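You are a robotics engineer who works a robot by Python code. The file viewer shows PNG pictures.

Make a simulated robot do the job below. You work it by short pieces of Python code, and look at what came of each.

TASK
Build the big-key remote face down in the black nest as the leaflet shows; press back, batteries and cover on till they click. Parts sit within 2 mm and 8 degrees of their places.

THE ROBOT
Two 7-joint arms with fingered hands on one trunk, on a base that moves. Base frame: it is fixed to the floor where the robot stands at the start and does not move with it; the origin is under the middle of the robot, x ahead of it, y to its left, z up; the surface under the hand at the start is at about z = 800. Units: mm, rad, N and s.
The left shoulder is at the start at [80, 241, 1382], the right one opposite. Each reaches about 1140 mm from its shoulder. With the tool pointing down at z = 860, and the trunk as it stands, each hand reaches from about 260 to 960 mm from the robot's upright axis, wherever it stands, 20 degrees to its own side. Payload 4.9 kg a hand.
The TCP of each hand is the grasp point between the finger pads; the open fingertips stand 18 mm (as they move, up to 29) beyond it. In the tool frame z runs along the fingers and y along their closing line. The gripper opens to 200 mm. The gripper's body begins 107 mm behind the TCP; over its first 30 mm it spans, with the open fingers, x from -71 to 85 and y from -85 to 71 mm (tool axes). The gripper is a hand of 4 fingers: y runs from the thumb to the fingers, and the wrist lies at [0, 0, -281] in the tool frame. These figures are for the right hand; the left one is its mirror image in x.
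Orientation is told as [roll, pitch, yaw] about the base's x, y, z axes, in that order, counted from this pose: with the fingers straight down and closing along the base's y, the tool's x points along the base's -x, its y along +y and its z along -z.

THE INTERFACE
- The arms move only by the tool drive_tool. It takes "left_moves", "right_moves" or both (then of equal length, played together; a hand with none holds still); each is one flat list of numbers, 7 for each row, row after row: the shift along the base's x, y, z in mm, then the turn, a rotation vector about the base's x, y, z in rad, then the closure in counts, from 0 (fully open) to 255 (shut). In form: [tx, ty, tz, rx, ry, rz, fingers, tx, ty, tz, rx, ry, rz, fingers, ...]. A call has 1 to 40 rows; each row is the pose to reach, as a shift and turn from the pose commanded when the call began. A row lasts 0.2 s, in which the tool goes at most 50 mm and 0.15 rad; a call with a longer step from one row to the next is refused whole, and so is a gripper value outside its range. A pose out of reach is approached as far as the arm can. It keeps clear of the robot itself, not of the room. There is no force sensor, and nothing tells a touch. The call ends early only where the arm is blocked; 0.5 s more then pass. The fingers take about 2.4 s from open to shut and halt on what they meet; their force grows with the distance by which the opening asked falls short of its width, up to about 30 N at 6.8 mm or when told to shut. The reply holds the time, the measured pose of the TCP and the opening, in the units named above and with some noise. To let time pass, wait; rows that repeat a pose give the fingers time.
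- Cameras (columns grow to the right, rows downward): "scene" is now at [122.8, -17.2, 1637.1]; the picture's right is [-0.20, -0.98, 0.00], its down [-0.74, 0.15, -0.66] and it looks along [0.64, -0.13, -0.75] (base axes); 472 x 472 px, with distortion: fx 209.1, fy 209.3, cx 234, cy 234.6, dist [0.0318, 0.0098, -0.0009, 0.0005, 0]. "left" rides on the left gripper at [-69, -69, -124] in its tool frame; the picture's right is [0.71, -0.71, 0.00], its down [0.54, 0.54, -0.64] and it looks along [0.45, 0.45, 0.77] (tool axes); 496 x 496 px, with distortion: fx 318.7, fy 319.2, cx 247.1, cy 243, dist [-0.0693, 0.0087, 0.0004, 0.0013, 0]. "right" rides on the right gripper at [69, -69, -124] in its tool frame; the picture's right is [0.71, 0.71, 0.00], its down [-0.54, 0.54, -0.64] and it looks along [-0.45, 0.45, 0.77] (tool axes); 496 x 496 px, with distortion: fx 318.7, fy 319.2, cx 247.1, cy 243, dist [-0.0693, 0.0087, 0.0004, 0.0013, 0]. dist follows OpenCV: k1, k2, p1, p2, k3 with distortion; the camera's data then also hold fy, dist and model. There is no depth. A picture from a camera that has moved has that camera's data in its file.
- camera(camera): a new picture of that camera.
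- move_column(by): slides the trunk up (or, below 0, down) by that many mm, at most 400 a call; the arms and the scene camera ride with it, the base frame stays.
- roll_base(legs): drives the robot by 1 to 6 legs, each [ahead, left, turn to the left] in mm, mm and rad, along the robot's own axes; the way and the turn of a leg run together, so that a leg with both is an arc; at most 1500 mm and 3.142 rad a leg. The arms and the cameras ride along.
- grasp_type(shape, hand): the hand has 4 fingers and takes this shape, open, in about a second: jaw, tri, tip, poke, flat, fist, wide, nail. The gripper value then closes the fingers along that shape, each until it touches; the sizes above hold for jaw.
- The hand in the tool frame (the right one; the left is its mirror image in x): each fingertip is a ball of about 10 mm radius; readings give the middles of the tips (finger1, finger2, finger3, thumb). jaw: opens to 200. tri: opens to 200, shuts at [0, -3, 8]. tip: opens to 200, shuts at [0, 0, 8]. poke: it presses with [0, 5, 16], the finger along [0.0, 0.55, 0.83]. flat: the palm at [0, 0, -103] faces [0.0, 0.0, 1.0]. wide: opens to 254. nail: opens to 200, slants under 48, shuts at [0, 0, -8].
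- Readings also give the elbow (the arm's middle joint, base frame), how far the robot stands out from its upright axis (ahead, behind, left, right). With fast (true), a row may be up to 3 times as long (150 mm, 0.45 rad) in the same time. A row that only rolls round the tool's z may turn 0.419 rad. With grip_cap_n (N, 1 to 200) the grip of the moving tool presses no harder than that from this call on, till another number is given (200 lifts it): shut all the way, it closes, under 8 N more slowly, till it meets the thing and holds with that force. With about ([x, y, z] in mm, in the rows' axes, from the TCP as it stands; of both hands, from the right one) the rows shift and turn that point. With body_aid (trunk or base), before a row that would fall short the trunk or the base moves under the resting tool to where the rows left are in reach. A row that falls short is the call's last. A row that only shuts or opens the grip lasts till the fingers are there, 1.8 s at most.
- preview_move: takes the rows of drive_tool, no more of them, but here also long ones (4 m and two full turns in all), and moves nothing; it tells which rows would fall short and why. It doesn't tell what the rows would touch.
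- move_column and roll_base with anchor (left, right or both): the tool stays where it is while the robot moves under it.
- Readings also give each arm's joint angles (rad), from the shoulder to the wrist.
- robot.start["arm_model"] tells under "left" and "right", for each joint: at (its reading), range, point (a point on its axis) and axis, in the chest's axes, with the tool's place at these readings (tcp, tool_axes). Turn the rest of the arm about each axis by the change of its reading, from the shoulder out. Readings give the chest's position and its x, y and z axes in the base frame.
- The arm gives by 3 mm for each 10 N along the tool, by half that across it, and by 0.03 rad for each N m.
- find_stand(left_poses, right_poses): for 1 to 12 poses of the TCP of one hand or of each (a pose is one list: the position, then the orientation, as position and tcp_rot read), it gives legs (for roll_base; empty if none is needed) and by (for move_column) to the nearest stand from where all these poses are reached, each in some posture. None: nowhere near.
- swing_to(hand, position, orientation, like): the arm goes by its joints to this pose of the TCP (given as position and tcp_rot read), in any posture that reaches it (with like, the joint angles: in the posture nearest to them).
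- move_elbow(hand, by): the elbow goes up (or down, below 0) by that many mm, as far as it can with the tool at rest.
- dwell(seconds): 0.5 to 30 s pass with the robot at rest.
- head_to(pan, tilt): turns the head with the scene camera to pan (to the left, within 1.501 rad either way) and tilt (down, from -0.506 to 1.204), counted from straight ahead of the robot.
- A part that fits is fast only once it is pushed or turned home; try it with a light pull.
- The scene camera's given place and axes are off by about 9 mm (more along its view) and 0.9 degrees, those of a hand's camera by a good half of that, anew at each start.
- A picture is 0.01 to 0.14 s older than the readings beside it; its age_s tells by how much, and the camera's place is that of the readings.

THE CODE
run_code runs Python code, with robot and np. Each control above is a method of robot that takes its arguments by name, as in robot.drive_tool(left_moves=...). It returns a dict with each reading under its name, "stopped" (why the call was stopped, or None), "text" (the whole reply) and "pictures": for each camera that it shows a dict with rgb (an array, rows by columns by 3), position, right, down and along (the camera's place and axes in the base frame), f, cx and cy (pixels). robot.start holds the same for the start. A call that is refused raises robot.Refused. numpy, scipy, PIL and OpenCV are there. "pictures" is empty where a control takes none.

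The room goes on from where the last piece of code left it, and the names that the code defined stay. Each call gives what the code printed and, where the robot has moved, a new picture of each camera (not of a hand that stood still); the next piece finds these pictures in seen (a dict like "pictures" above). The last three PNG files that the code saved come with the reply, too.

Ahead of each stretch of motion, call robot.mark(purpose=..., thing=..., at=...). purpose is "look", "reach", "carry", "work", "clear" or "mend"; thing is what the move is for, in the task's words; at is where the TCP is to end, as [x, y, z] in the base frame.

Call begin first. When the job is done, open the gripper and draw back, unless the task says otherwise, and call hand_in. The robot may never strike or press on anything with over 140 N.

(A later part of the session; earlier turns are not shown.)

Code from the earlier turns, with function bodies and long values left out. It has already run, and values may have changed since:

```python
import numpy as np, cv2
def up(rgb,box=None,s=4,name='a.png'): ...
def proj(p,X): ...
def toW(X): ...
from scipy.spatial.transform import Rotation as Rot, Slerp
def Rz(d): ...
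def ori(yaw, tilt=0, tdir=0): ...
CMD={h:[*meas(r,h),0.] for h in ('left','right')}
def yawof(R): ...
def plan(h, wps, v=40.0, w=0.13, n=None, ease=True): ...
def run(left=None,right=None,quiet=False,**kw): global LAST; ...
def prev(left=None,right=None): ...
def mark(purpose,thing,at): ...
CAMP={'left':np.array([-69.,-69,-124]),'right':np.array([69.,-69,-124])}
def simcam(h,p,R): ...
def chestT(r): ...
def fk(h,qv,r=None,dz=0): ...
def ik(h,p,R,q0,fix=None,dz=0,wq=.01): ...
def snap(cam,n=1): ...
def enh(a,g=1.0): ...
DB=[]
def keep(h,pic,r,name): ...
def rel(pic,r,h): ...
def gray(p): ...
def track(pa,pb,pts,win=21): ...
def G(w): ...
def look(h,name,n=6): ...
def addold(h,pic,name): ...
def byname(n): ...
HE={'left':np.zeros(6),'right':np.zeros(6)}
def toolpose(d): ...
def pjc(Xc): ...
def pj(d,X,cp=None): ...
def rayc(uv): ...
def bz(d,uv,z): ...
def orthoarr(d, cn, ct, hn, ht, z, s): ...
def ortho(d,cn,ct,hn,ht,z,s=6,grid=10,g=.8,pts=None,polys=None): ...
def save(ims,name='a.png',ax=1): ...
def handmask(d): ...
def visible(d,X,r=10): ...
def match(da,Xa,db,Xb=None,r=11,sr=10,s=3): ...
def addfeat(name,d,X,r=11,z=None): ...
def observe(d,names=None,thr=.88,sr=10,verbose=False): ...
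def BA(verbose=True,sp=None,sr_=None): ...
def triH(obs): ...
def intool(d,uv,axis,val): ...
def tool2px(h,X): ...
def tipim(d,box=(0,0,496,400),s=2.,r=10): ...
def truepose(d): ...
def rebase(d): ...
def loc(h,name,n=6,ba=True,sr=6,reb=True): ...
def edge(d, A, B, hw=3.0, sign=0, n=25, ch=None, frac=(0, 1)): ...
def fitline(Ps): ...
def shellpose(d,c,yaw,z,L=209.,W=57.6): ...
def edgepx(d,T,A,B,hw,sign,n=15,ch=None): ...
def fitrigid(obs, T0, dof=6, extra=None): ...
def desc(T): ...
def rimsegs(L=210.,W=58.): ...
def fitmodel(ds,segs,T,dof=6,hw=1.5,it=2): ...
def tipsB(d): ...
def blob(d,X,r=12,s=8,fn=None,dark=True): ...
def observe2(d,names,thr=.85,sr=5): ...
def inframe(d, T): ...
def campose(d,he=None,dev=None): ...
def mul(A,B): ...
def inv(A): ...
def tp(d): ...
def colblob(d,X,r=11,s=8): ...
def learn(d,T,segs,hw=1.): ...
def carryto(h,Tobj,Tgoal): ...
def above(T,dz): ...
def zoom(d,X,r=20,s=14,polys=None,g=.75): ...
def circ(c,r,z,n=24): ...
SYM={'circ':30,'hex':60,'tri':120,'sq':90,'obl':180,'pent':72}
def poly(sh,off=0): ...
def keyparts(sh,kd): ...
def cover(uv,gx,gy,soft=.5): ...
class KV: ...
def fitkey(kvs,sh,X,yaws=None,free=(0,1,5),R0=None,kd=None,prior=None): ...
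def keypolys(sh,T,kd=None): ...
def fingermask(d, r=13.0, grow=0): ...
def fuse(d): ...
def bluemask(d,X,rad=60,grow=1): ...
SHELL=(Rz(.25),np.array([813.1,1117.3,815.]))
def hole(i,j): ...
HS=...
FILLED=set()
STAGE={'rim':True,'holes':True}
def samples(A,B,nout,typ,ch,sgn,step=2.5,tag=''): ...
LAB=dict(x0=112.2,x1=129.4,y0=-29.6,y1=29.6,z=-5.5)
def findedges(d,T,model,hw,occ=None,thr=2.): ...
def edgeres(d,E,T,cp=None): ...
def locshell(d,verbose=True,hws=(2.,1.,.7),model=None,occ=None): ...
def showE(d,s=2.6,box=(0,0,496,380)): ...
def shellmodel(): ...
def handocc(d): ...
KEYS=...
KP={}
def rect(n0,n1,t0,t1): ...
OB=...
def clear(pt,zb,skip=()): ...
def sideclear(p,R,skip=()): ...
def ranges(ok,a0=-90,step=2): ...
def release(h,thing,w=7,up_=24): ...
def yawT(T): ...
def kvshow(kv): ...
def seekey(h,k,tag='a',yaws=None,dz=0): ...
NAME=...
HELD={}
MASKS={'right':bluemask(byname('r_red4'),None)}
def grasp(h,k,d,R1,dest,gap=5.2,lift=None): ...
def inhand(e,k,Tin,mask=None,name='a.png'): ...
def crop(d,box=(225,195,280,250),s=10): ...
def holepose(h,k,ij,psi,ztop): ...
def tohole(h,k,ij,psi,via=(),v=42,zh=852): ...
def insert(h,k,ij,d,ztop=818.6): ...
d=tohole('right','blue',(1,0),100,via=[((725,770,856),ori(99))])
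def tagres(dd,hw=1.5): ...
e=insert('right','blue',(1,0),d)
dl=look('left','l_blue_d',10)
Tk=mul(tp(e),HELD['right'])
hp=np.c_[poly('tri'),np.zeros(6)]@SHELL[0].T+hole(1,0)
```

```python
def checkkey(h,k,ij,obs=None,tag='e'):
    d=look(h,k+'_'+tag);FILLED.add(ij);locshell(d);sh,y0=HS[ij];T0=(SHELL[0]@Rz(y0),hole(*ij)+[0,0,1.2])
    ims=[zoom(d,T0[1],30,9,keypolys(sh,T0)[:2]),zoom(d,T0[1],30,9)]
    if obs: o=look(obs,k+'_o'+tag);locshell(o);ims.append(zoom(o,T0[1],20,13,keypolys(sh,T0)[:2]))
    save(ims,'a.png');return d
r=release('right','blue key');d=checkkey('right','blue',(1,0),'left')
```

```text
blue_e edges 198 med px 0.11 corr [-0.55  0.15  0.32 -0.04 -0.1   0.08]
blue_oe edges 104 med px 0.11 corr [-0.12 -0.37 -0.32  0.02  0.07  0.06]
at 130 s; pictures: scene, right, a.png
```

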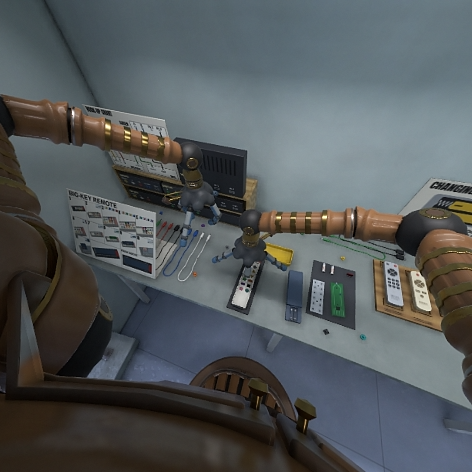

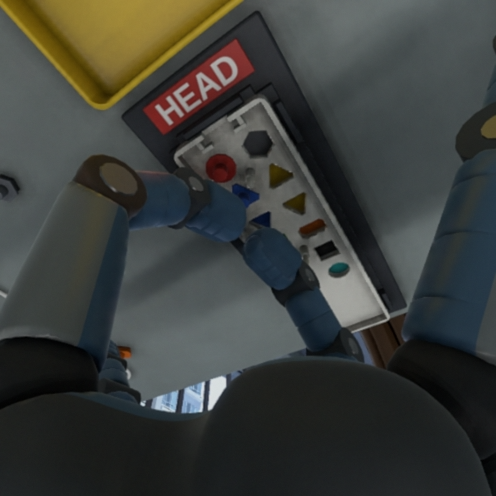

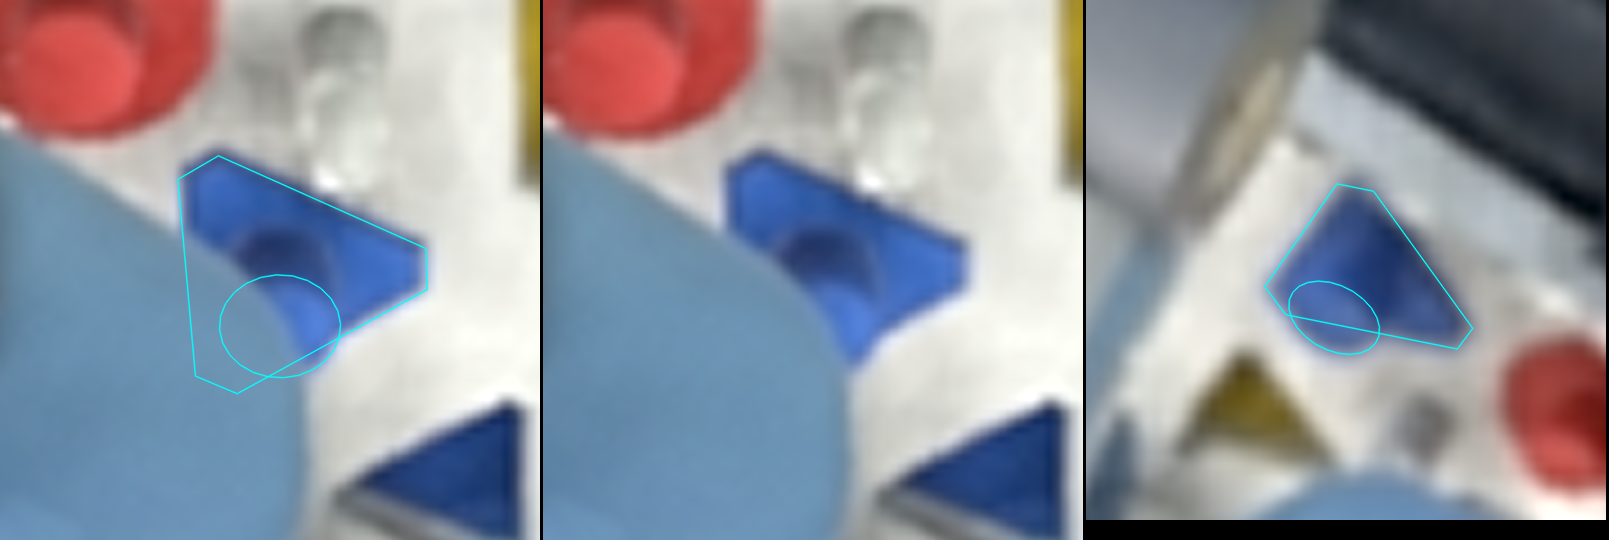

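```python
rebase(d)
def chroma(kv,gain=5):
    im=kv.im;kv.im=np.stack([im.mean(2)*.5,100+gain*(im[...,0]-im[...,1]),100+gain*(im[...,2]-im[...,1])],-1);return kv
o=byname('blue_oe');X=np.array([958,1263.4,806.]);kv=chroma(KV(o,X));T,e_=fitkey([kv],'hex',X);KP['gray']=T;print(desc(T),e_)
save([ortho(o,958,1263,16,16,806,17,grid=0,polys=keypolys('hex',T)[:2]),ortho(o,958,1263,16,16,806,17,grid=0),kvshow(kv)],'a.png')
for y in range(-90,90,6): print(y,[('%.0f'%c[0],c[1]) for c in (sideclear([*KP[k][1][:2],811],ori(y),('k_'+k,)) for k in ('gray','yel','yel2'))])
```

```text
rebase right [ 871.84 1129.13  848.78] shift [ 0.39 -0.31  0.97] [-0.22 -0.3   0.25]
pos [ 957.41 1262.37  806.  ] roll 0.00 pitch 0.00 yaw -24.09 2.0301613390606503
-90 [('-23', 'white'), ('-13', 'wood'), ('-1', 'trayF')]
-84 [('-23', 'white'), ('-13', 'wood'), ('6', 'trayF')]
-78 [('-22', 'white'), ('-10', 'wood'), ('17', 'trayF')]
-72 [('-26', 'white'), ('-0', 'wood'), ('24', 'k_pink')]
-66 [('-24', 'white'), ('-5', 'gcab'), ('23', 'k_pink')]
-60 [('-22', 'white'), ('-18', 'gcab'), ('24', 'k_pink')]
-54 [('-14', 'white'), ('-30', 'gcab'), ('28', 'k_gray')]
-48 [('-5', 'white'), ('-36', 'gcab'), ('22', 'k_gray')]
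-42 [('5', 'white'), ('-33', 'gcab'), ('17', 'k_gray')]
-36 [('17', 'white'), ('-25', 'gcab'), ('19', 'k_gray')]
-30 [('21', 'shelf'), ('-18', 'gcab'), ('23', 'k_gray')]
-24 [('6', 'shelf'), ('-18', 'bcab'), ('30', 'k_gray')]
-18 [('-0', 'shelf'), ('-23', 'bcab'), ('37', 'shelf')]
-12 [('-4', 'shelf'), ('-27', 'bcab'), ('26', 'shelf')]
-6 [('-7', 'shelf'), ('-29', 'bcab'), ('14', 'shelf')]
0 [('-7', 'shelf'), ('-23', 'bcab'), ('3', 'shelf')]
6 [('-7', 'shelf'), ('-11', 'bcab'), ('-13', 'shelf')]
12 [('-4', 'shelf'), ('-5', 'gcab'), ('-28', 'shelf')]
18 [('-0', 'shelf'), ('-8', 'gcab'), ('-42', 'shelf')]
24 [('5', 'shelf'), ('-12', 'gcab'), ('-57', 'shelf')]
30 [('12', 'shelf'), ('-18', 'gcab'), ('-61', 'shelf')]
36 [('18', 'nest'), ('-25', 'gcab'), ('-52', 'shelf')]
42 [('7', 'nest'), ('-24', 'gcab'), ('-43', 'shelf')]
48 [('-3', 'nest'), ('-15', 'gcab'), ('-32', 'shelf')]
54 [('-12', 'nest'), ('-7', 'gcab'), ('-20', 'shelf')]
60 [('-20', 'nest'), ('-0', 'gcab'), ('-7', 'shelf')]
66 [('-27', 'nest'), ('-1', 'wood'), ('6', 'shelf')]
72 [('-30', 'nest'), ('-7', 'wood'), ('21', 'shelf')]
78 [('-22', 'white'), ('-10', 'wood'), ('22', 'trayF')]
84 [('-23', 'white'), ('-13', 'wood'), ('11', 'trayF')]
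at 130 s; pictures: a.png
```

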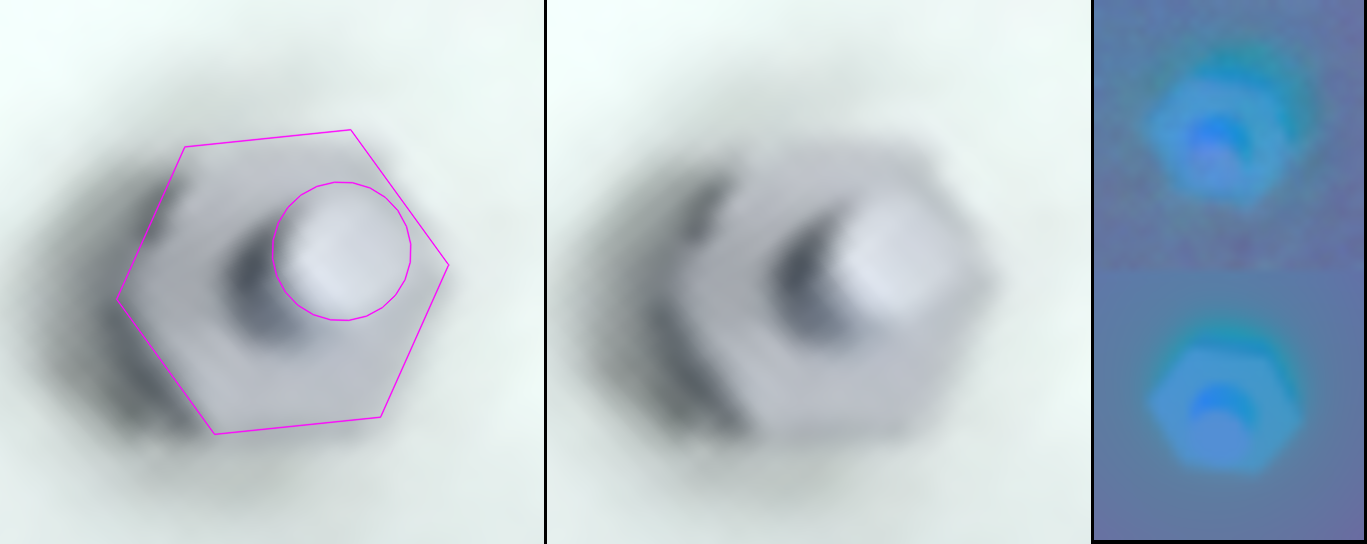

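```python
a=byname('r_red4')
for x in (10,13,16): print(x,[intool(a,uv,0,x).round(1) for uv in ((200.5,187),(125,182.5),(305,273),(340,341))])
a=byname('r_red1')
print([intool(a,uv,0,13).round(1) for uv in ((178.5,171),(96,165),(317,283),(357,349))])
a=byname('r_shell');print([intool(a,uv,0,13).round(1) for uv in ((39,62),(17,136),(374,331))])
Sn=snap('scene',8);pR=truepose(d)[0];u=proj(Sn,toW(pR))[0];print(u)
up(enh(Sn['rgb'],.6),(int(u[0])-45,int(u[1])-75,int(u[0])+45,int(u[1])+20),9,'a.png')
o=byname('blue_oe');up(enh(o['rgb'],.55),(0,100,496,496),2.6,'b.png')
for uvs in [((253.5,274),(374,248)),((255,436),(411,304))]:
    pass
print(bz(o,(253.5,274),799.5),bz(o,(330,223),799.5))
c,Rr=campose(o)
for uv in ((255.5,436),(275,428)):
    v=Rr@rayc(uv);print(c+v*(1096-c[0])/v[0])
```

```text
10 [array([ 10. , -35.2, -13.6]), array([ 10. , -62.5, -44. ]), array([ 10. ,  36.8, -15. ]), array([ 10. ,  57.2, -47.2])]
13 [array([ 13. , -36.9, -19.4]), array([ 13. , -62.9, -48.3]), array([ 13. ,  31.7, -20.7]), array([ 13. ,  51.1, -51.4])]
16 [array([ 16. , -38.6, -25.1]), array([ 16. , -63.3, -52.6]), array([ 16. ,  26.6, -26.4]), array([ 16. ,  45. , -55.5])]
[array([ 13. , -48. , -20.5]), array([ 13. , -72.3, -49.8]), array([ 13. ,  41.7, -21. ]), array([ 13. ,  67.2, -48.7])]
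[array([  13. , -105.1,  -22. ]), array([ 13. , -90.6, -59.4]), array([ 13. ,  98.7, -23.1])]
[246.87 269.14]
[1093.15 1208.32  799.5 ] [1097.47 1334.17  799.5 ]
[1096.   1206.65 1004.64]
[1096.   1230.49 1003.83]
at 130 s; pictures: a.png, b.png
```

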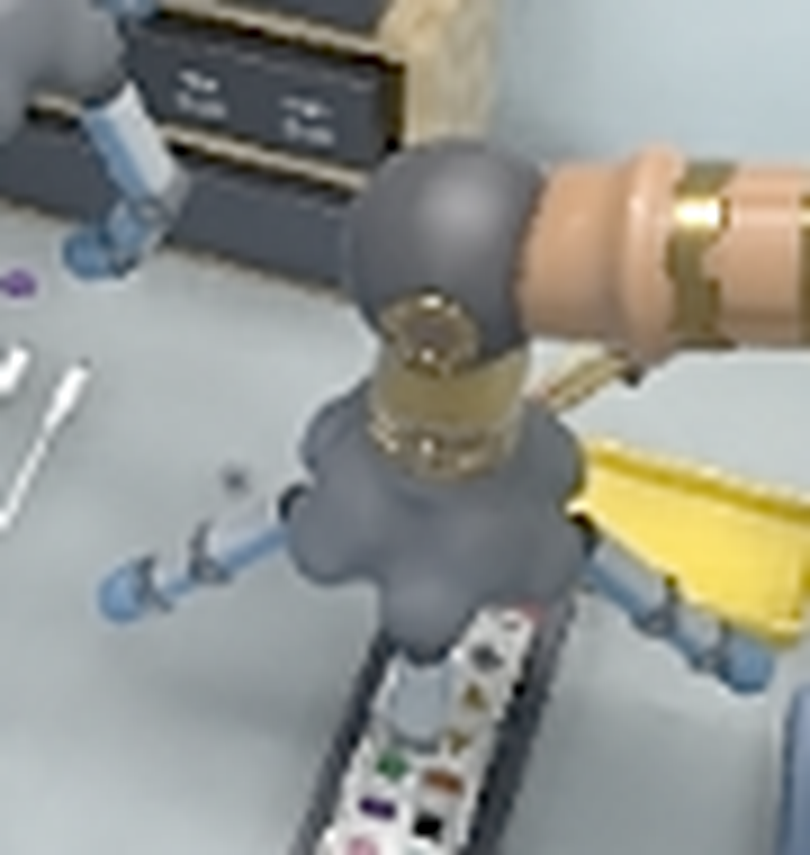

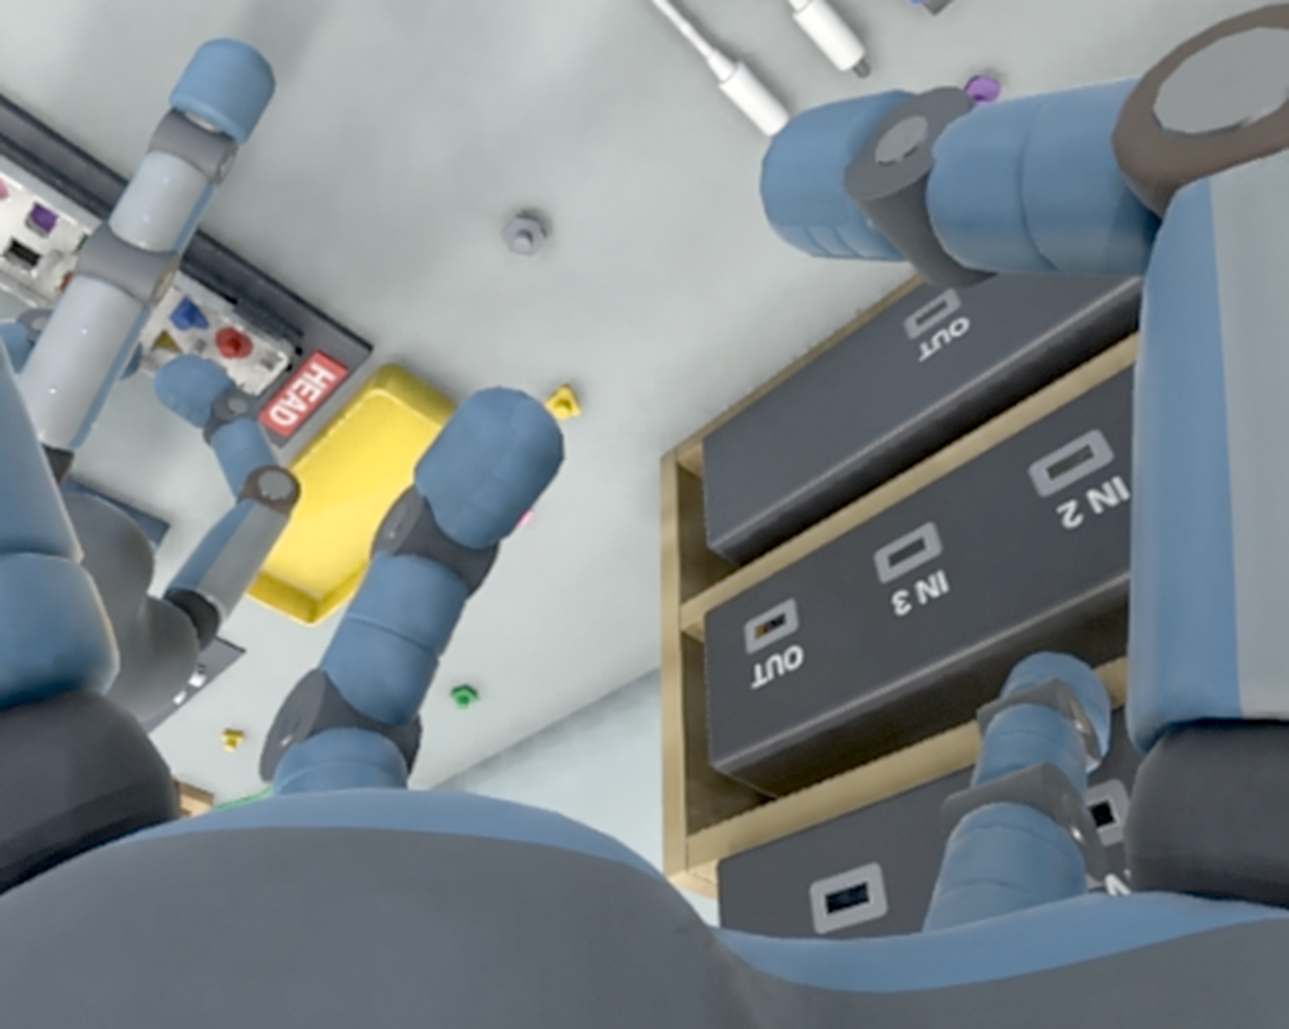

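```python
OB['shelf']=(rect(1095,1260,1206,1900),1005)
rebase(byname('blue_oe'))
mark('reach','grey key',[957.4,1262.4,811])
pr_=plan('right',[((920,1030,862),ori(92),G(18)),((1070,760,858),ori(66),G(18)),((1077,746.7,840),ori(64),G(18))],n=15)
pl=plan('left',[((918,1335,965),ori(162),G(45)),((950,1270,868),ori(140),G(18)),((957.4,1262.4,838),ori(139),G(18))],n=len(pr_))
print(len(pr_),len(pl));prev(left=pl,right=pr_)
r=run(left=pl+pl[-1:],right=pr_+pr_[-1:])
d=look('left','gray_a');fuse(d);X=KP['gray'][1]
kv=chroma(KV(d,X,1-fingermask(d,12.5)));T,e_=fitkey([kv],'hex',X,yaws=[-35,-25,-15]);print(desc(T),e_,truepose(d)[0])
save([ortho(d,*T[1][:2],16,16,806,17,grid=0,polys=keypolys('hex',T)[:2]),ortho(d,*T[1][:2],16,16,806,17,grid=0),kvshow(kv)],'a.png')
```

```text
rebase left [ 936.81 1359.33  988.36] shift [-0.47 -1.87 -2.65] [-0.01  0.34 -0.29]
15 15
left every row is in reach
left fingertips at the last pose, as now bent (base frame): [[1522.0, 497.0, 852.0], [1507.0, 347.0, 841.0], [1571.0, 208.0, 856.0], [1586.0, 360.0, 841.0]]
right every row is in reach
right fingertips at the last pose, as now bent (base frame): [[1172.0, -177.0, 852.0], [1299.0, -106.0, 849.0], [1437.0, -60.0, 853.0], [1310.0, -130.0, 848.0]]
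left pos [ 959.68 1263.34  840.  ] err [2.28 0.94 2.  ] rerr [-0.34 -0.39  0.42] yaw 139.4 w 18.1 q [ 0.81  1.57 -2.16  1.82  1.4  -0.99 -1.22] elb [ 745. 1543. 1351.]
right pos [1076.97  746.41  842.2 ] err [-0.03 -0.29  2.2 ] rerr [ 0.56 -0.02 -0.09] yaw 63.9 w 17.0 q [ 0.72  1.38 -1.92  1.44  1.42 -1.2  -1.9 ] elb [ 770.  502. 1277.]
t 134.0 stopped None {"left joints allow a turn about the tool's z of": [1.745, -4.887], "right joints allow a turn about the tool's z of": [5.411, -1.047]}
pos [ 956.92 1262.65  806.  ] roll 0.00 pitch 0.00 yaw -25.58 5.778237814881761 [ 959.41 1263.61  839.69]
at 134 s; pictures: scene, right, left, a.png
```

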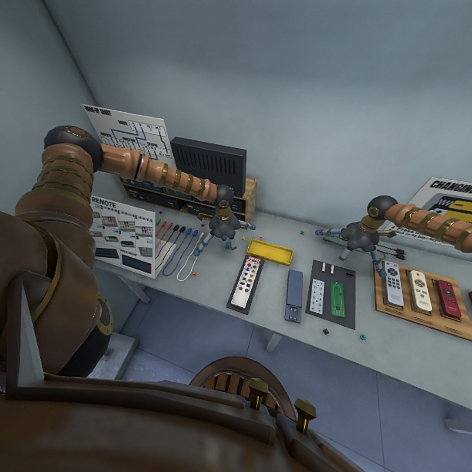

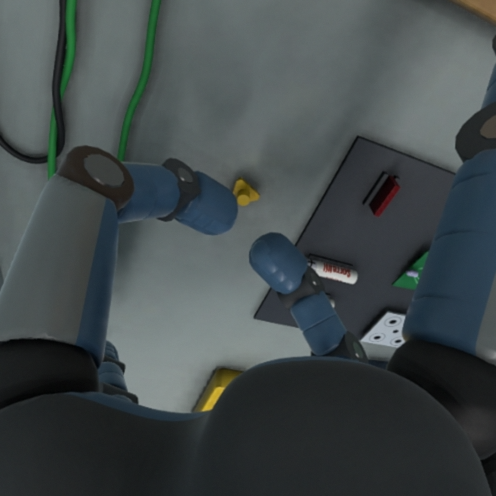

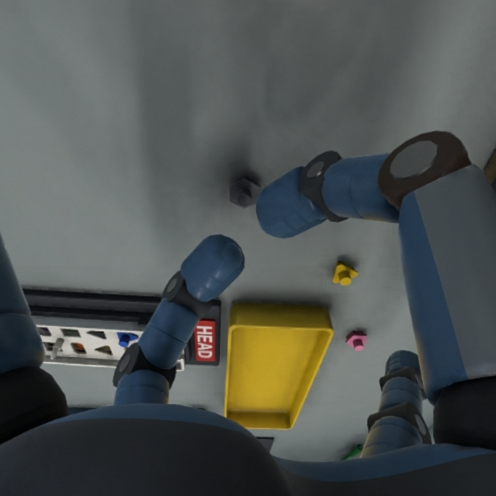

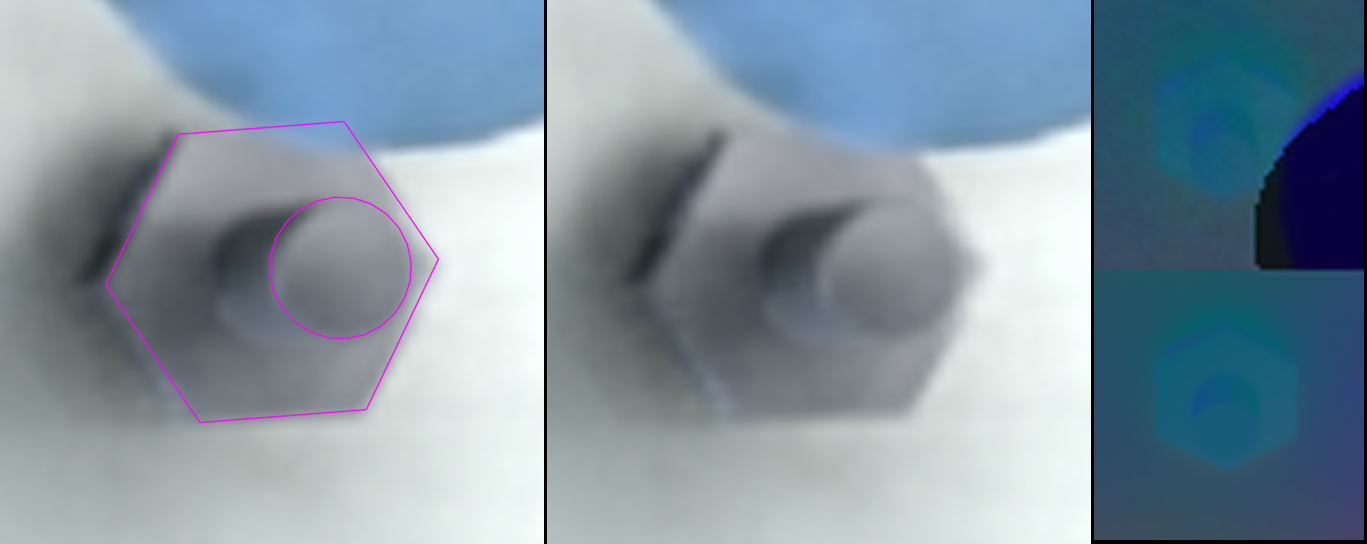

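```python
print(KEYS);print(HS);print(SYM);print(NAME);print({k:desc(v) for k,v in KP.items()});print(desc(T));print(CMD);print(STAGE.keys(),FILLED)
for k,v in OB.items(): print(k,np.round(v[0]).tolist(),v[1])
print(HE)
print([ (i,x['name']) for i,x in enumerate(DB)][-30:] if isinstance(DB,list) else list(DB)[-30:])
s=snap('scene') if 'scene' else None
print(type(s))
```

```text
{'blue': ('tri', [np.float64(710.8133859048102), np.float64(728.8578996728188)], ['r_start']), 'yel': ('tri', [1077, 746], ['r_p1', 'r_hi']), 'green': ('sq', [1165, 936], ['r_p1', 'r_hi']), 'black': ('sq', [np.float64(734.1086381177153), np.float64(788.4395073852647)], ['r_start']), 'teal': ('circ', [np.float64(761.889529850407), np.float64(667.5142177254492)], ['r_start']), 'gray': ('hex', [958.7, 1263], ['l_n4']), 'yel2': ('tri', [1035, 1201], ['r_red4', 'r_hi']), 'orange': ('obl', [776, 1342], ['l_p1', 'r_n1']), 'purple': ('obl', [1044, 1428], ['l_p1']), 'blue2': ('tri', [np.float64(1048.2720653571594), np.float64(1683.87425031988)], ['l_p2']), 'pink': ('pent', [1067, 1118], ['r_p1', 'r_hi'])}
{(0, 0): ('circ', 0), (0, 1): ('hex', 0), (1, 0): ('tri', 0), (1, 1): ('tri', 0), (2, 0): ('tri', 180), (2, 1): ('tri', 180), (3, 0): ('sq', 0), (3, 1): ('obl', 0), (4, 0): ('obl', 0), (4, 1): ('sq', 0), (5, 0): ('pent', 0), (5, 1): ('circ', 0)}
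{'circ': 30, 'hex': 60, 'tri': 120, 'sq': 90, 'obl': 180, 'pent': 72}
{'blue': 'blue key', 'blue2': 'blue key', 'yel': 'yellow key', 'yel2': 'yellow key', 'gray': 'grey key', 'green': 'green key', 'orange': 'orange key', 'purple': 'purple key', 'black': 'black key', 'pink': 'pink key', 'teal': 'teal key'}
{'blue': 'pos [710.08 729.7  806.  ] roll 0.00 pitch 0.00 yaw -1.89', 'yel': 'pos [1077.07  746.73  806.  ] roll 0.00 pitch 0.00 yaw 63.80', 'green': 'pos [1164.07  939.16  806.  ] roll 0.00 pitch 0.00 yaw 72.96', 'black': 'pos [734.2  787.75 806.  ] roll 0.00 pitch 0.00 yaw 41.89', 'teal': 'pos [761.92 667.9  806.  ] roll 0.00 pitch 0.00 yaw -1.68', 'gray': 'pos [ 957.41 1262.37  806.  ] roll 0.00 pitch 0.00 yaw -24.09', 'yel2': 'pos [1030.14 1203.27  806.  ] roll 0.00 pitch 0.00 yaw 122.44', 'orange': 'pos [ 776.83 1342.88  806.  ] roll 0.00 pitch 0.00 yaw 142.02', 'purple': 'pos [1043.58 1429.41  806.  ] roll 0.00 pitch 0.00 yaw 23.57', 'blue2': 'pos [1048.63 1684.46  806.  ] roll 0.00 pitch 0.00 yaw 120.08', 'pink': 'pos [1065.53 1121.62  806.  ] roll 0.00 pitch 0.00 yaw 50.50'}
pos [ 956.92 1262.65  806.  ] roll 0.00 pitch 0.00 yaw -25.58
{'left': [array([ 957.4, 1262.4,  838. ]), array([[ 0.75, -0.66,  0.  ],
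       [-0.66, -0.75, -0.  ],
       [ 0.  ,  0.  , -1.  ]]), 232.05], 'right': [array([1077. ,  746.7,  840. ]), array([[-0.44, -0.9 ,  0.  ],
       [-0.9 ,  0.44,  0.  ],
       [-0.  ,  0.  , -1.  ]]), 232.05]}
dict_keys(['rim', 'holes']) {(1, 0), (0, 0)}
nest [[695.0, 1071.0], [945.0, 1071.0], [945.0, 1163.0], [695.0, 1163.0]] 809.5
shell [[702.0, 1083.0], [922.0, 1083.0], [922.0, 1151.0], [702.0, 1151.0]] 823
trayN [[951.0, 958.0], [958.0, 958.0], [958.0, 1162.0], [951.0, 1162.0]] 823
trayF [[1029.0, 958.0], [1036.0, 958.0], [1036.0, 1162.0], [1029.0, 1162.0]] 823
trayR [[951.0, 957.0], [1036.0, 957.0], [1036.0, 968.0], [951.0, 968.0]] 823
trayL [[951.0, 1152.0], [1036.0, 1152.0], [1036.0, 1163.0], [951.0, 1163.0]] 823
back [[931.0, 962.0], [938.0, 903.0], [729.0, 878.0], [722.0, 937.0]] 821
mat [[927.0, 857.0], [928.0, 810.0], [787.0, 805.0], [786.0, 852.0]] 806
board [[938.0, 786.0], [942.0, 740.0], [795.0, 727.0], [791.0, 773.0]] 810
bats [[972.0, 777.0], [1020.0, 777.0], [1020.0, 828.0], [972.0, 828.0]] 813
win [[992.0, 703.0], [1004.0, 703.0], [1004.0, 731.0], [992.0, 731.0]] 812
wood [[879.0, 328.0], [1120.0, 328.0], [1120.0, 622.0], [879.0, 622.0]] 810
gcab [[1128.0, 560.0], [1200.0, 560.0], [1200.0, 852.0], [1128.0, 852.0]] 806
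bcab [[1185.0, 480.0], [1250.0, 480.0], [1250.0, 770.0], [1185.0, 770.0]] 806
white [[728.0, 1360.0], [1006.0, 1360.0], [1006.0, 1412.0], [728.0, 1412.0]] 807
cabs [[722.0, 1430.0], [1010.0, 1430.0], [1010.0, 1900.0], [722.0, 1900.0]] 808
leaf [[712.0, 1494.0], [895.0, 1494.0], [895.0, 1910.0], [712.0, 1910.0]] 1060
shelf [[1095.0, 1206.0], [1260.0, 1206.0], [1260.0, 1900.0], [1095.0, 1900.0]] 1005
wall [[1255.0, 0.0], [1300.0, 0.0], [1300.0, 2000.0], [1255.0, 2000.0]] 2000
k_yel [[1087.0, 747.0], [1084.0, 754.0], [1077.0, 757.0], [1070.0, 754.0], [1067.0, 747.0], [1070.0, 740.0], [1077.0, 737.0], [1084.0, 740.0]] 813
k_green [[1174.0, 939.0], [1171.0, 946.0], [1164.0, 949.0], [1157.0, 946.0], [1154.0, 939.0], [1157.0, 932.0], [1164.0, 929.0], [1171.0, 932.0]] 813
k_black [[744.0, 788.0], [741.0, 795.0], [734.0, 798.0], [727.0, 795.0], [724.0, 788.0], [727.0, 781.0], [734.0, 778.0], [741.0, 781.0]] 813
k_teal [[772.0, 668.0], [769.0, 675.0], [762.0, 678.0], [755.0, 675.0], [752.0, 668.0], [755.0, 661.0], [762.0, 658.0], [769.0, 661.0]] 813
k_gray [[968.0, 1263.0], [965.0, 1271.0], [958.0, 1273.0], [951.0, 1271.0], [948.0, 1263.0], [951.0, 1256.0], [958.0, 1253.0], [965.0, 1256.0]] 813
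k_yel2 [[1040.0, 1203.0], [1037.0, 1210.0], [1030.0, 1213.0], [1023.0, 1210.0], [1020.0, 1203.0], [1023.0, 1196.0], [1030.0, 1193.0], [1037.0, 1196.0]] 813
k_orange [[787.0, 1343.0], [784.0, 1350.0], [777.0, 1353.0], [770.0, 1350.0], [767.0, 1343.0], [770.0, 1336.0], [777.0, 1333.0], [784.0, 1336.0]] 813
k_purple [[1054.0, 1429.0], [1051.0, 1436.0], [1044.0, 1439.0], [1037.0, 1436.0], [1034.0, 1429.0], [1037.0, 1422.0], [1044.0, 1419.0], [1051.0, 1422.0]] 813
k_blue2 [[1059.0, 1684.0], [1056.0, 1692.0], [1049.0, 1694.0], [1042.0, 1692.0], [1039.0, 1684.0], [1042.0, 1677.0], [1049.0, 1674.0], [1056.0, 1677.0]] 813
k_pink [[1076.0, 1122.0], [1073.0, 1129.0], [1066.0, 1132.0], [1058.0, 1129.0], [1056.0, 1122.0], [1058.0, 1115.0], [1066.0, 1112.0], [1073.0, 1115.0]] 813
remotes [[915.0, 345.0], [1115.0, 345.0], [1115.0, 606.0], [915.0, 606.0]] 832
{'left': array([ 2.87,  3.06,  0.01,  0.  , -0.01,  0.  ]), 'right': array([  3.91,  -1.43, -10.1 ,  -0.  ,   0.  ,  -0.  ])}
[(23, 'r_sh15'), (24, 'r_sh16'), (25, 'r_sh17'), (26, 'r_sh18'), (27, 'r_n1'), (28, 'l_n1'), (29, 'r_n2'), (30, 'l_n2'), (31, 'r_n3'), (32, 'r_red1'), (33, 'l_n4'), (34, 'r_red2'), (35, 'r_red3'), (36, 'r_red4'), (37, 'l_red4'), (38, 'r_red5'), (39, 'l_red5'), (40, 'r_red6'), (41, 'l_red6'), (42, 'r_red7'), (43, 'l_red7'), (44, 'blue_a'), (45, 'blue_g'), (46, 'blue_b'), (47, 'blue_c'), (48, 'blue_d'), (49, 'l_blue_d'), (50, 'blue_e'), (51, 'blue_oe'), (52, 'gray_a')]
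<class 'dict'>
at 134 s; pictures: none, as the robot has not moved
```

```python
print(s.keys())
sc=robot.camera(camera='scene')['pictures']['scene']['rgb']
save([up(sc,2) if False else cv2.resize(np.asarray(sc),None,fx=2,fy=2,interpolation=cv2.INTER_CUBIC)],'a.png')
save([cv2.resize(np.asarray(np.clip(d['rgb'],0,255),np.uint8),None,fx=2,fy=2,interpolation=cv2.INTER_CUBIC)],'b.png')
```

```text
dict_keys(['position', 'right', 'down', 'along', 'f', 'cx', 'cy', 'fy', 'dist', 'model', 'age_s', 'rgb', 'all'])
at 134 s; pictures: a.png, b.png
```

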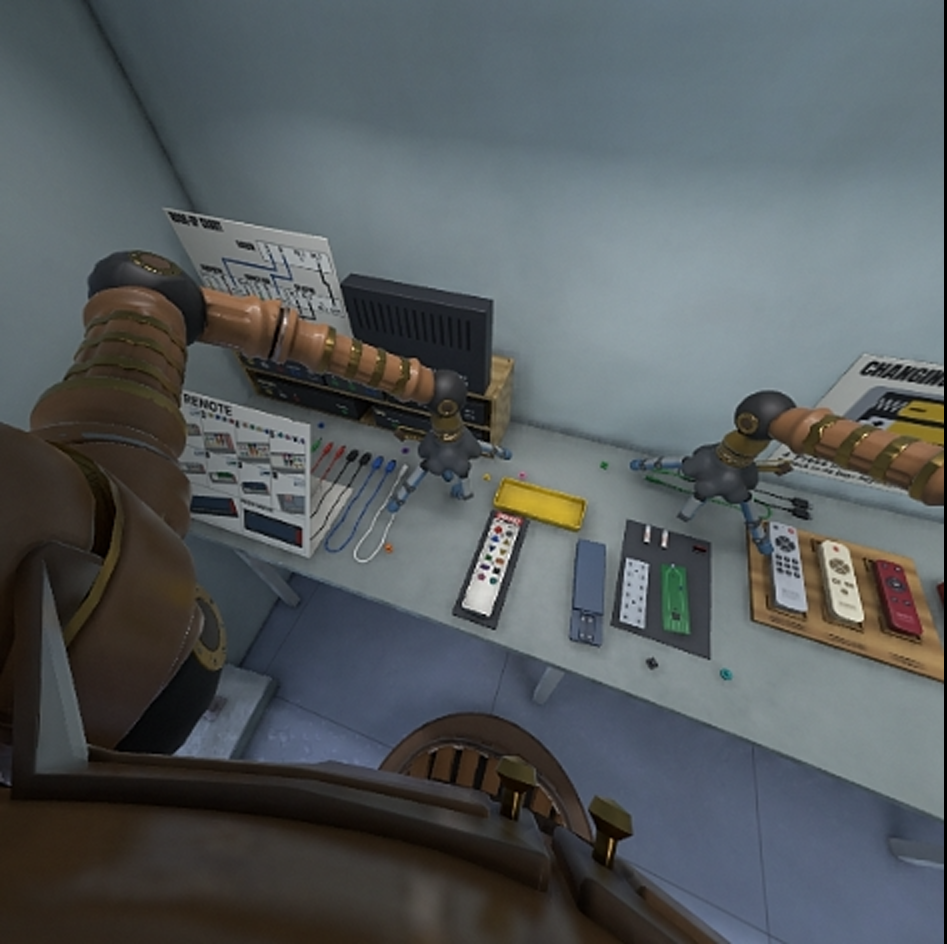

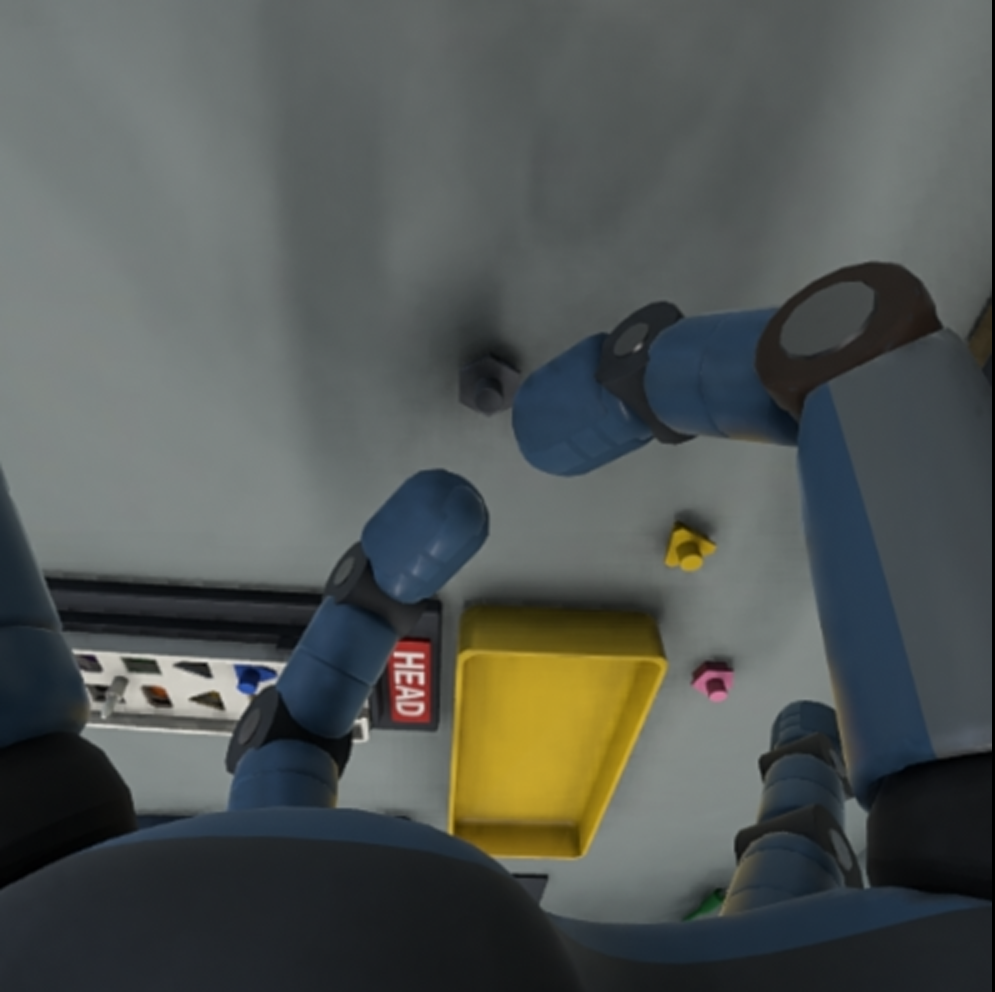

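```python
KP['gray']=T
dev0=d['dev'].copy();print(dev0)
locshell(d);tagres(d);print(d['dev'],truepose(d)[0])
for nme in ['l_n4','l_red4','l_red5','l_red6','l_red7','l_blue_d']:
    x=byname(nme);print(nme,'yaw %.0f'%yawof(x['R']),x['p'],x.get('dev')[:3] if x.get('dev') is not None else None, (x['p']-toolpose(x)[0]))
print(d['p']-toolpose(d)[0],d['tips'],byname('blue_a')['tips'])
```

```text
[ 0.27 -0.27 -0.59  0.   -0.   -0.  ]
gray_a edges 83 med px 0.10 corr [ 0.57 -0.36 -0.85  0.06 -0.04  0.09]
    {'bot1': (19, -0.06), 'h_obl': (12, 0.08), 'h_sq': (11, -0.01), 'h_tri': (12, 0.06), 'rimi1': (15, -0.16), 'x1': (16, 0.06)}
[ 0.84 -0.63 -1.44  0.   -0.    0.  ] [ 959.98 1263.25  838.84]
l_n4 yaw 179 [ 937.07 1359.13  988.5 ] [ 0.24 -1.19 -1.54] [ 0.41 -2.06 -1.44]
l_red4 yaw 179 [ 937.   1359.21  988.5 ] None [ 0.39 -1.98 -1.53]
l_red5 yaw 179 [ 937.   1359.21  988.5 ] None [ 0.39 -1.95 -1.53]
l_red6 yaw 179 [ 937.07 1359.13  988.6 ] [ 0.43 -1.49 -1.61] [ 0.42 -1.95 -1.43]
l_red7 yaw 179 [ 937.07 1359.13  988.5 ] [ 0.66 -1.05 -1.18] [ 0.48 -1.99 -1.45]
l_blue_d yaw 180 [ 936.94 1359.29  988.6 ] [ 0.03 -0.91 -1.26] [ 0.08 -0.93 -1.13]
[ 0.55 -0.55 -0.28] [[-146.9   -0.3  -13.1]
 [   0.2   18.2   -8.2]
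 [ 146.    -1.   -12.9]
 [  -0.2  -18.9   -7.9]] [[ 146.1   -0.4  -13.1]
 [   0.1   19.1   -8. ]
 [-143.    -0.1  -11.2]
 [   0.2  -19.1   -7.9]]
at 134 s; pictures: none, as the robot has not moved
```

```python
a=tipim(d,(170,150,330,310),4.,10);b=tipim(byname('blue_a'),(165,135,325,295),4.,10)[:,::-1]
save([a,b],'a.png')
X=KP['gray'][1].copy();kv=chroma(KV(d,X,1-fingermask(d,12.5)));T,e=fitkey([kv],'hex',X,yaws=[-26]);print(desc(T),e);KP['gray']=T
```

```text
pos [ 957.46 1262.86  806.  ] roll 0.00 pitch 0.00 yaw -26.93 5.4721450812605115
at 134 s; pictures: t.png, a.png
```

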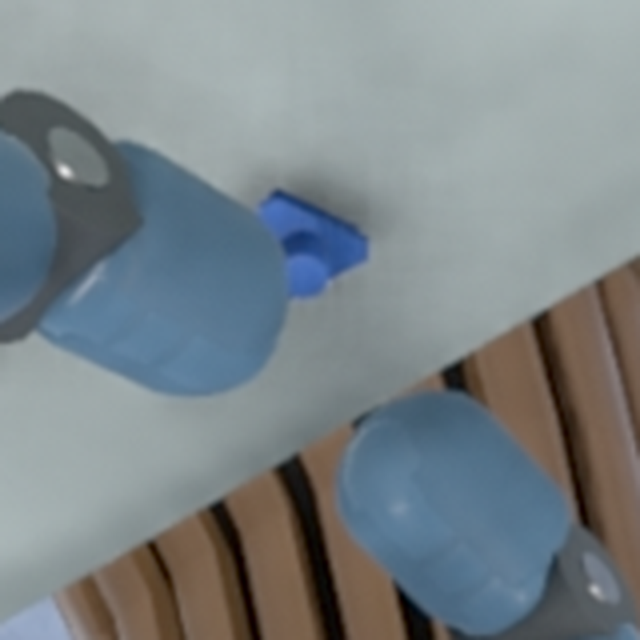

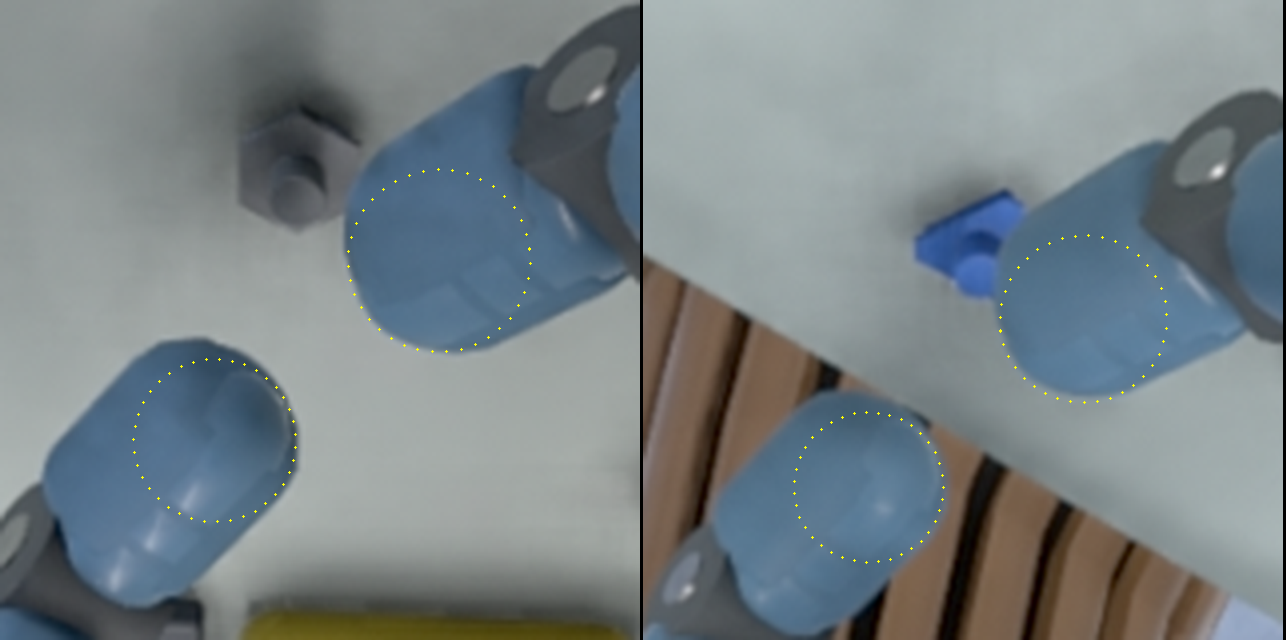

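```python
OB.pop('k_gray',None)
e,Tin=grasp('left','gray',d,ori(139),hole(0,1))
print(Tin[1]);save([crop(byname('gray_g'),(215,180,280,245)),crop(e,(215,180,280,245))],'a.png')
```

```text
rebase left [ 959.98 1263.25  838.84] shift [2.58 0.85 0.84] [-0.3  -0.42  0.53]
left pos [ 957.24 1262.99  842.5 ] err [-0.23  0.13  2.  ] rerr [-0.01  0.16  0.02] yaw 139.0 w 0.4 q [ 0.81  1.58 -2.16  1.83  1.41 -1.   -1.23] elb [ 747. 1539. 1355.]
t 138.4 stopped None {"left joints allow a turn about the tool's z of": [1.745, -4.887]}
[[-121.0, 0.5, 3.0], [0.4, 9.9, -7.3], [120.7, -0.1, 4.3], [0.2, -10.5, -6.1]]
expected in hand [-0.26 -0.15  7.33]
[-0.26 -0.15  7.33]
at 138 s; pictures: scene, left, a.png
```

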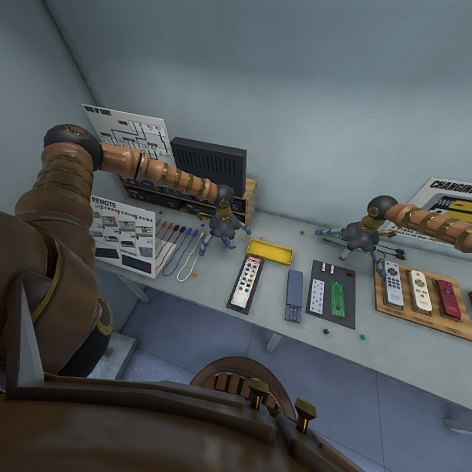

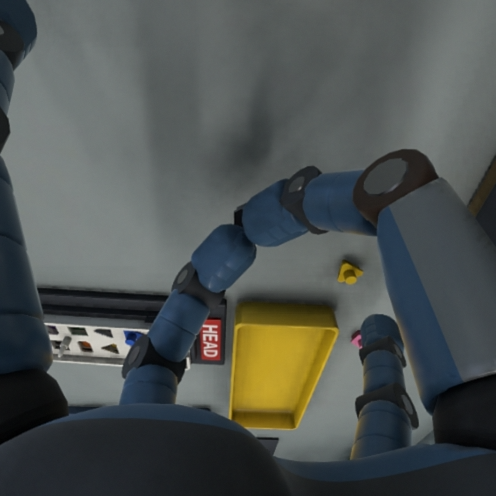

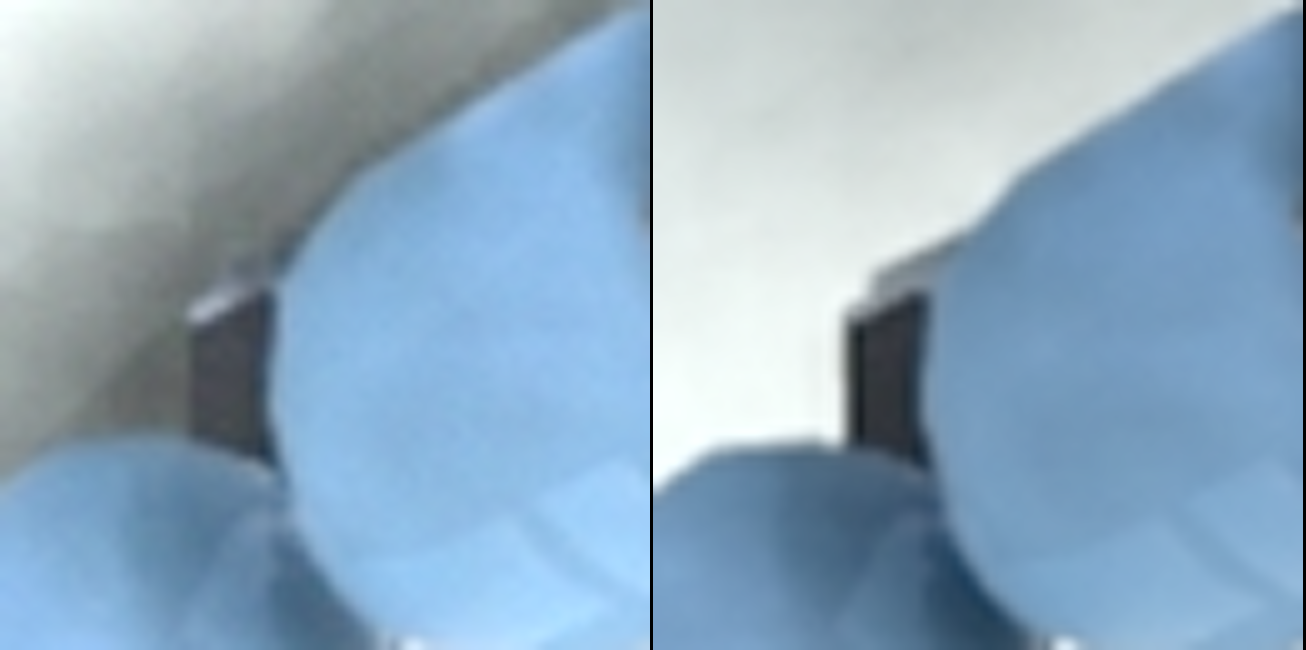

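```python
g=byname('gray_g');print(g['p'],g['cp'],toolpose(g)[0],tp(g)[1],g['tips']);gb=byname('blue_g');print(gb['p'],gb['cp'],toolpose(gb)[0],gb['tips'],HELD)
locshell(g);print(tp(g)[1]);Tin=mul(inv(tp(g)),KP['gray']);print(Tin[1])
locshell(e);print(tp(e)[1],e['p'],e['cp'])
MASKS['left']=bluemask(e,None)
To=inhand(e,'gray',Tin)
```

```text
[ 957.93 1262.    814.6 ] [ 957.46 1262.86  810.5 ] [ 957.24 1263.16  812.96] [ 957.59 1262.58  813.33] [[-130.9   -0.7   -2.8]
 [   0.4    9.9   -7.3]
 [ 129.8    0.1   -2.6]
 [   0.2  -10.5   -6.1]]
[710.38 729.01 812.9 ] [710.08 729.7  810.5 ] [710.74 729.99 810.63] [[ 131.8   -0.6   -2.8]
 [  -0.2   11.8   -8.7]
 [-132.5   -0.9   -2.4]
 [   0.1  -10.5   -6.6]] {'right': (array([[ 0.21, -0.98,  0.  ],
       [-0.98, -0.21,  0.  ],
       [-0.  , -0.  , -1.  ]]), array([-0.8 ,  0.74,  5.32]))}
few edges 3
[ 957.59 1262.58  813.33]
[-0.26 -0.15  7.33]
gray_b edges 83 med px 0.09 corr [ 0.13 -0.01 -0.74  0.05 -0.03  0.03]
[ 957.06 1263.29  841.14] [ 957.24 1262.99  842.5 ] [ 957.46 1262.86  840.5 ]
in hand [ 0.81 -0.16  7.33] turned by 0.3 rms 1.4 tips mid -0.3
at 138 s; pictures: a.png
```

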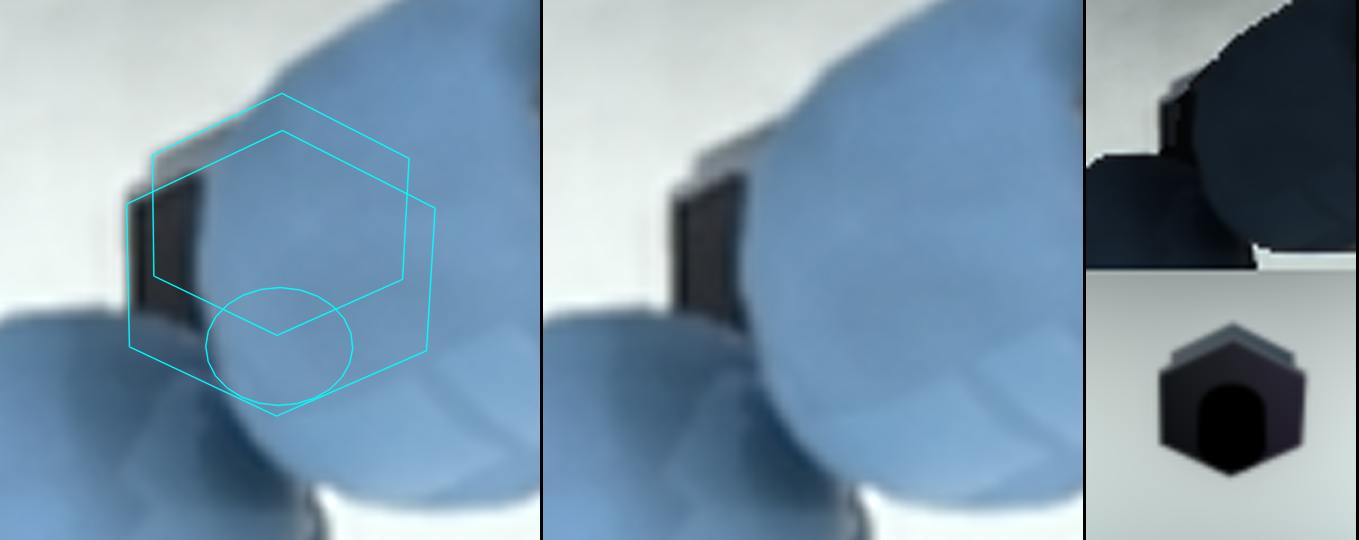

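```python
def fuse(d):
    p,R=toolpose(d);d['dev']=np.r_[(d['p']-[0,0,.9]-p)/2,Rot.from_matrix(d['R']@R.T).as_rotvec()*.35]
    if d['h']=='left': d['dev'][2]-=.75
def slide(h,To,z):
    c=CAMP[h]+HE[h][:3];v=To[1]-c;return (To[0],c+v*(z-c[2])/v[2])
HELD['left']=slide('left',To,6.8);print(HELD['left'][1])
rebase(e)
d=tohole('left','gray',(0,1),106,via=[((940,1222,853),ori(130))])
```

```text
[ 0.54 -0.42  6.8 ]
rebase left [ 957.06 1263.29  841.14] shift [-0.4   0.43  0.64] [0.02 0.16 0.02]
goal [ 893.12 1105.55  832.3 ] yaw 105.9 side (10.835950976571722, 'back')
left pos [ 894.02 1105.06  834.3 ] err [ 0.89 -0.48  2.  ] rerr [-0.23  0.13 -0.02] yaw 105.9 w 0.4 q [ 0.55  1.53 -2.17  1.93  1.29 -1.03 -1.4 ] elb [ 810. 1445. 1340.]
t 140.4 stopped None {"left joints allow a turn about the tool's z of": [1.571, -5.061]}
gray_c edges 191 med px 0.08 corr [-1.34 -1.22 -0.17  0.1  -0.06  0.11]
key pos [ 893.02 1104.01  825.68] roll -0.13 pitch -0.08 yaw -59.66 off [-0.64 -1.15 10.68]
at 140 s; pictures: scene, left, a.png
```

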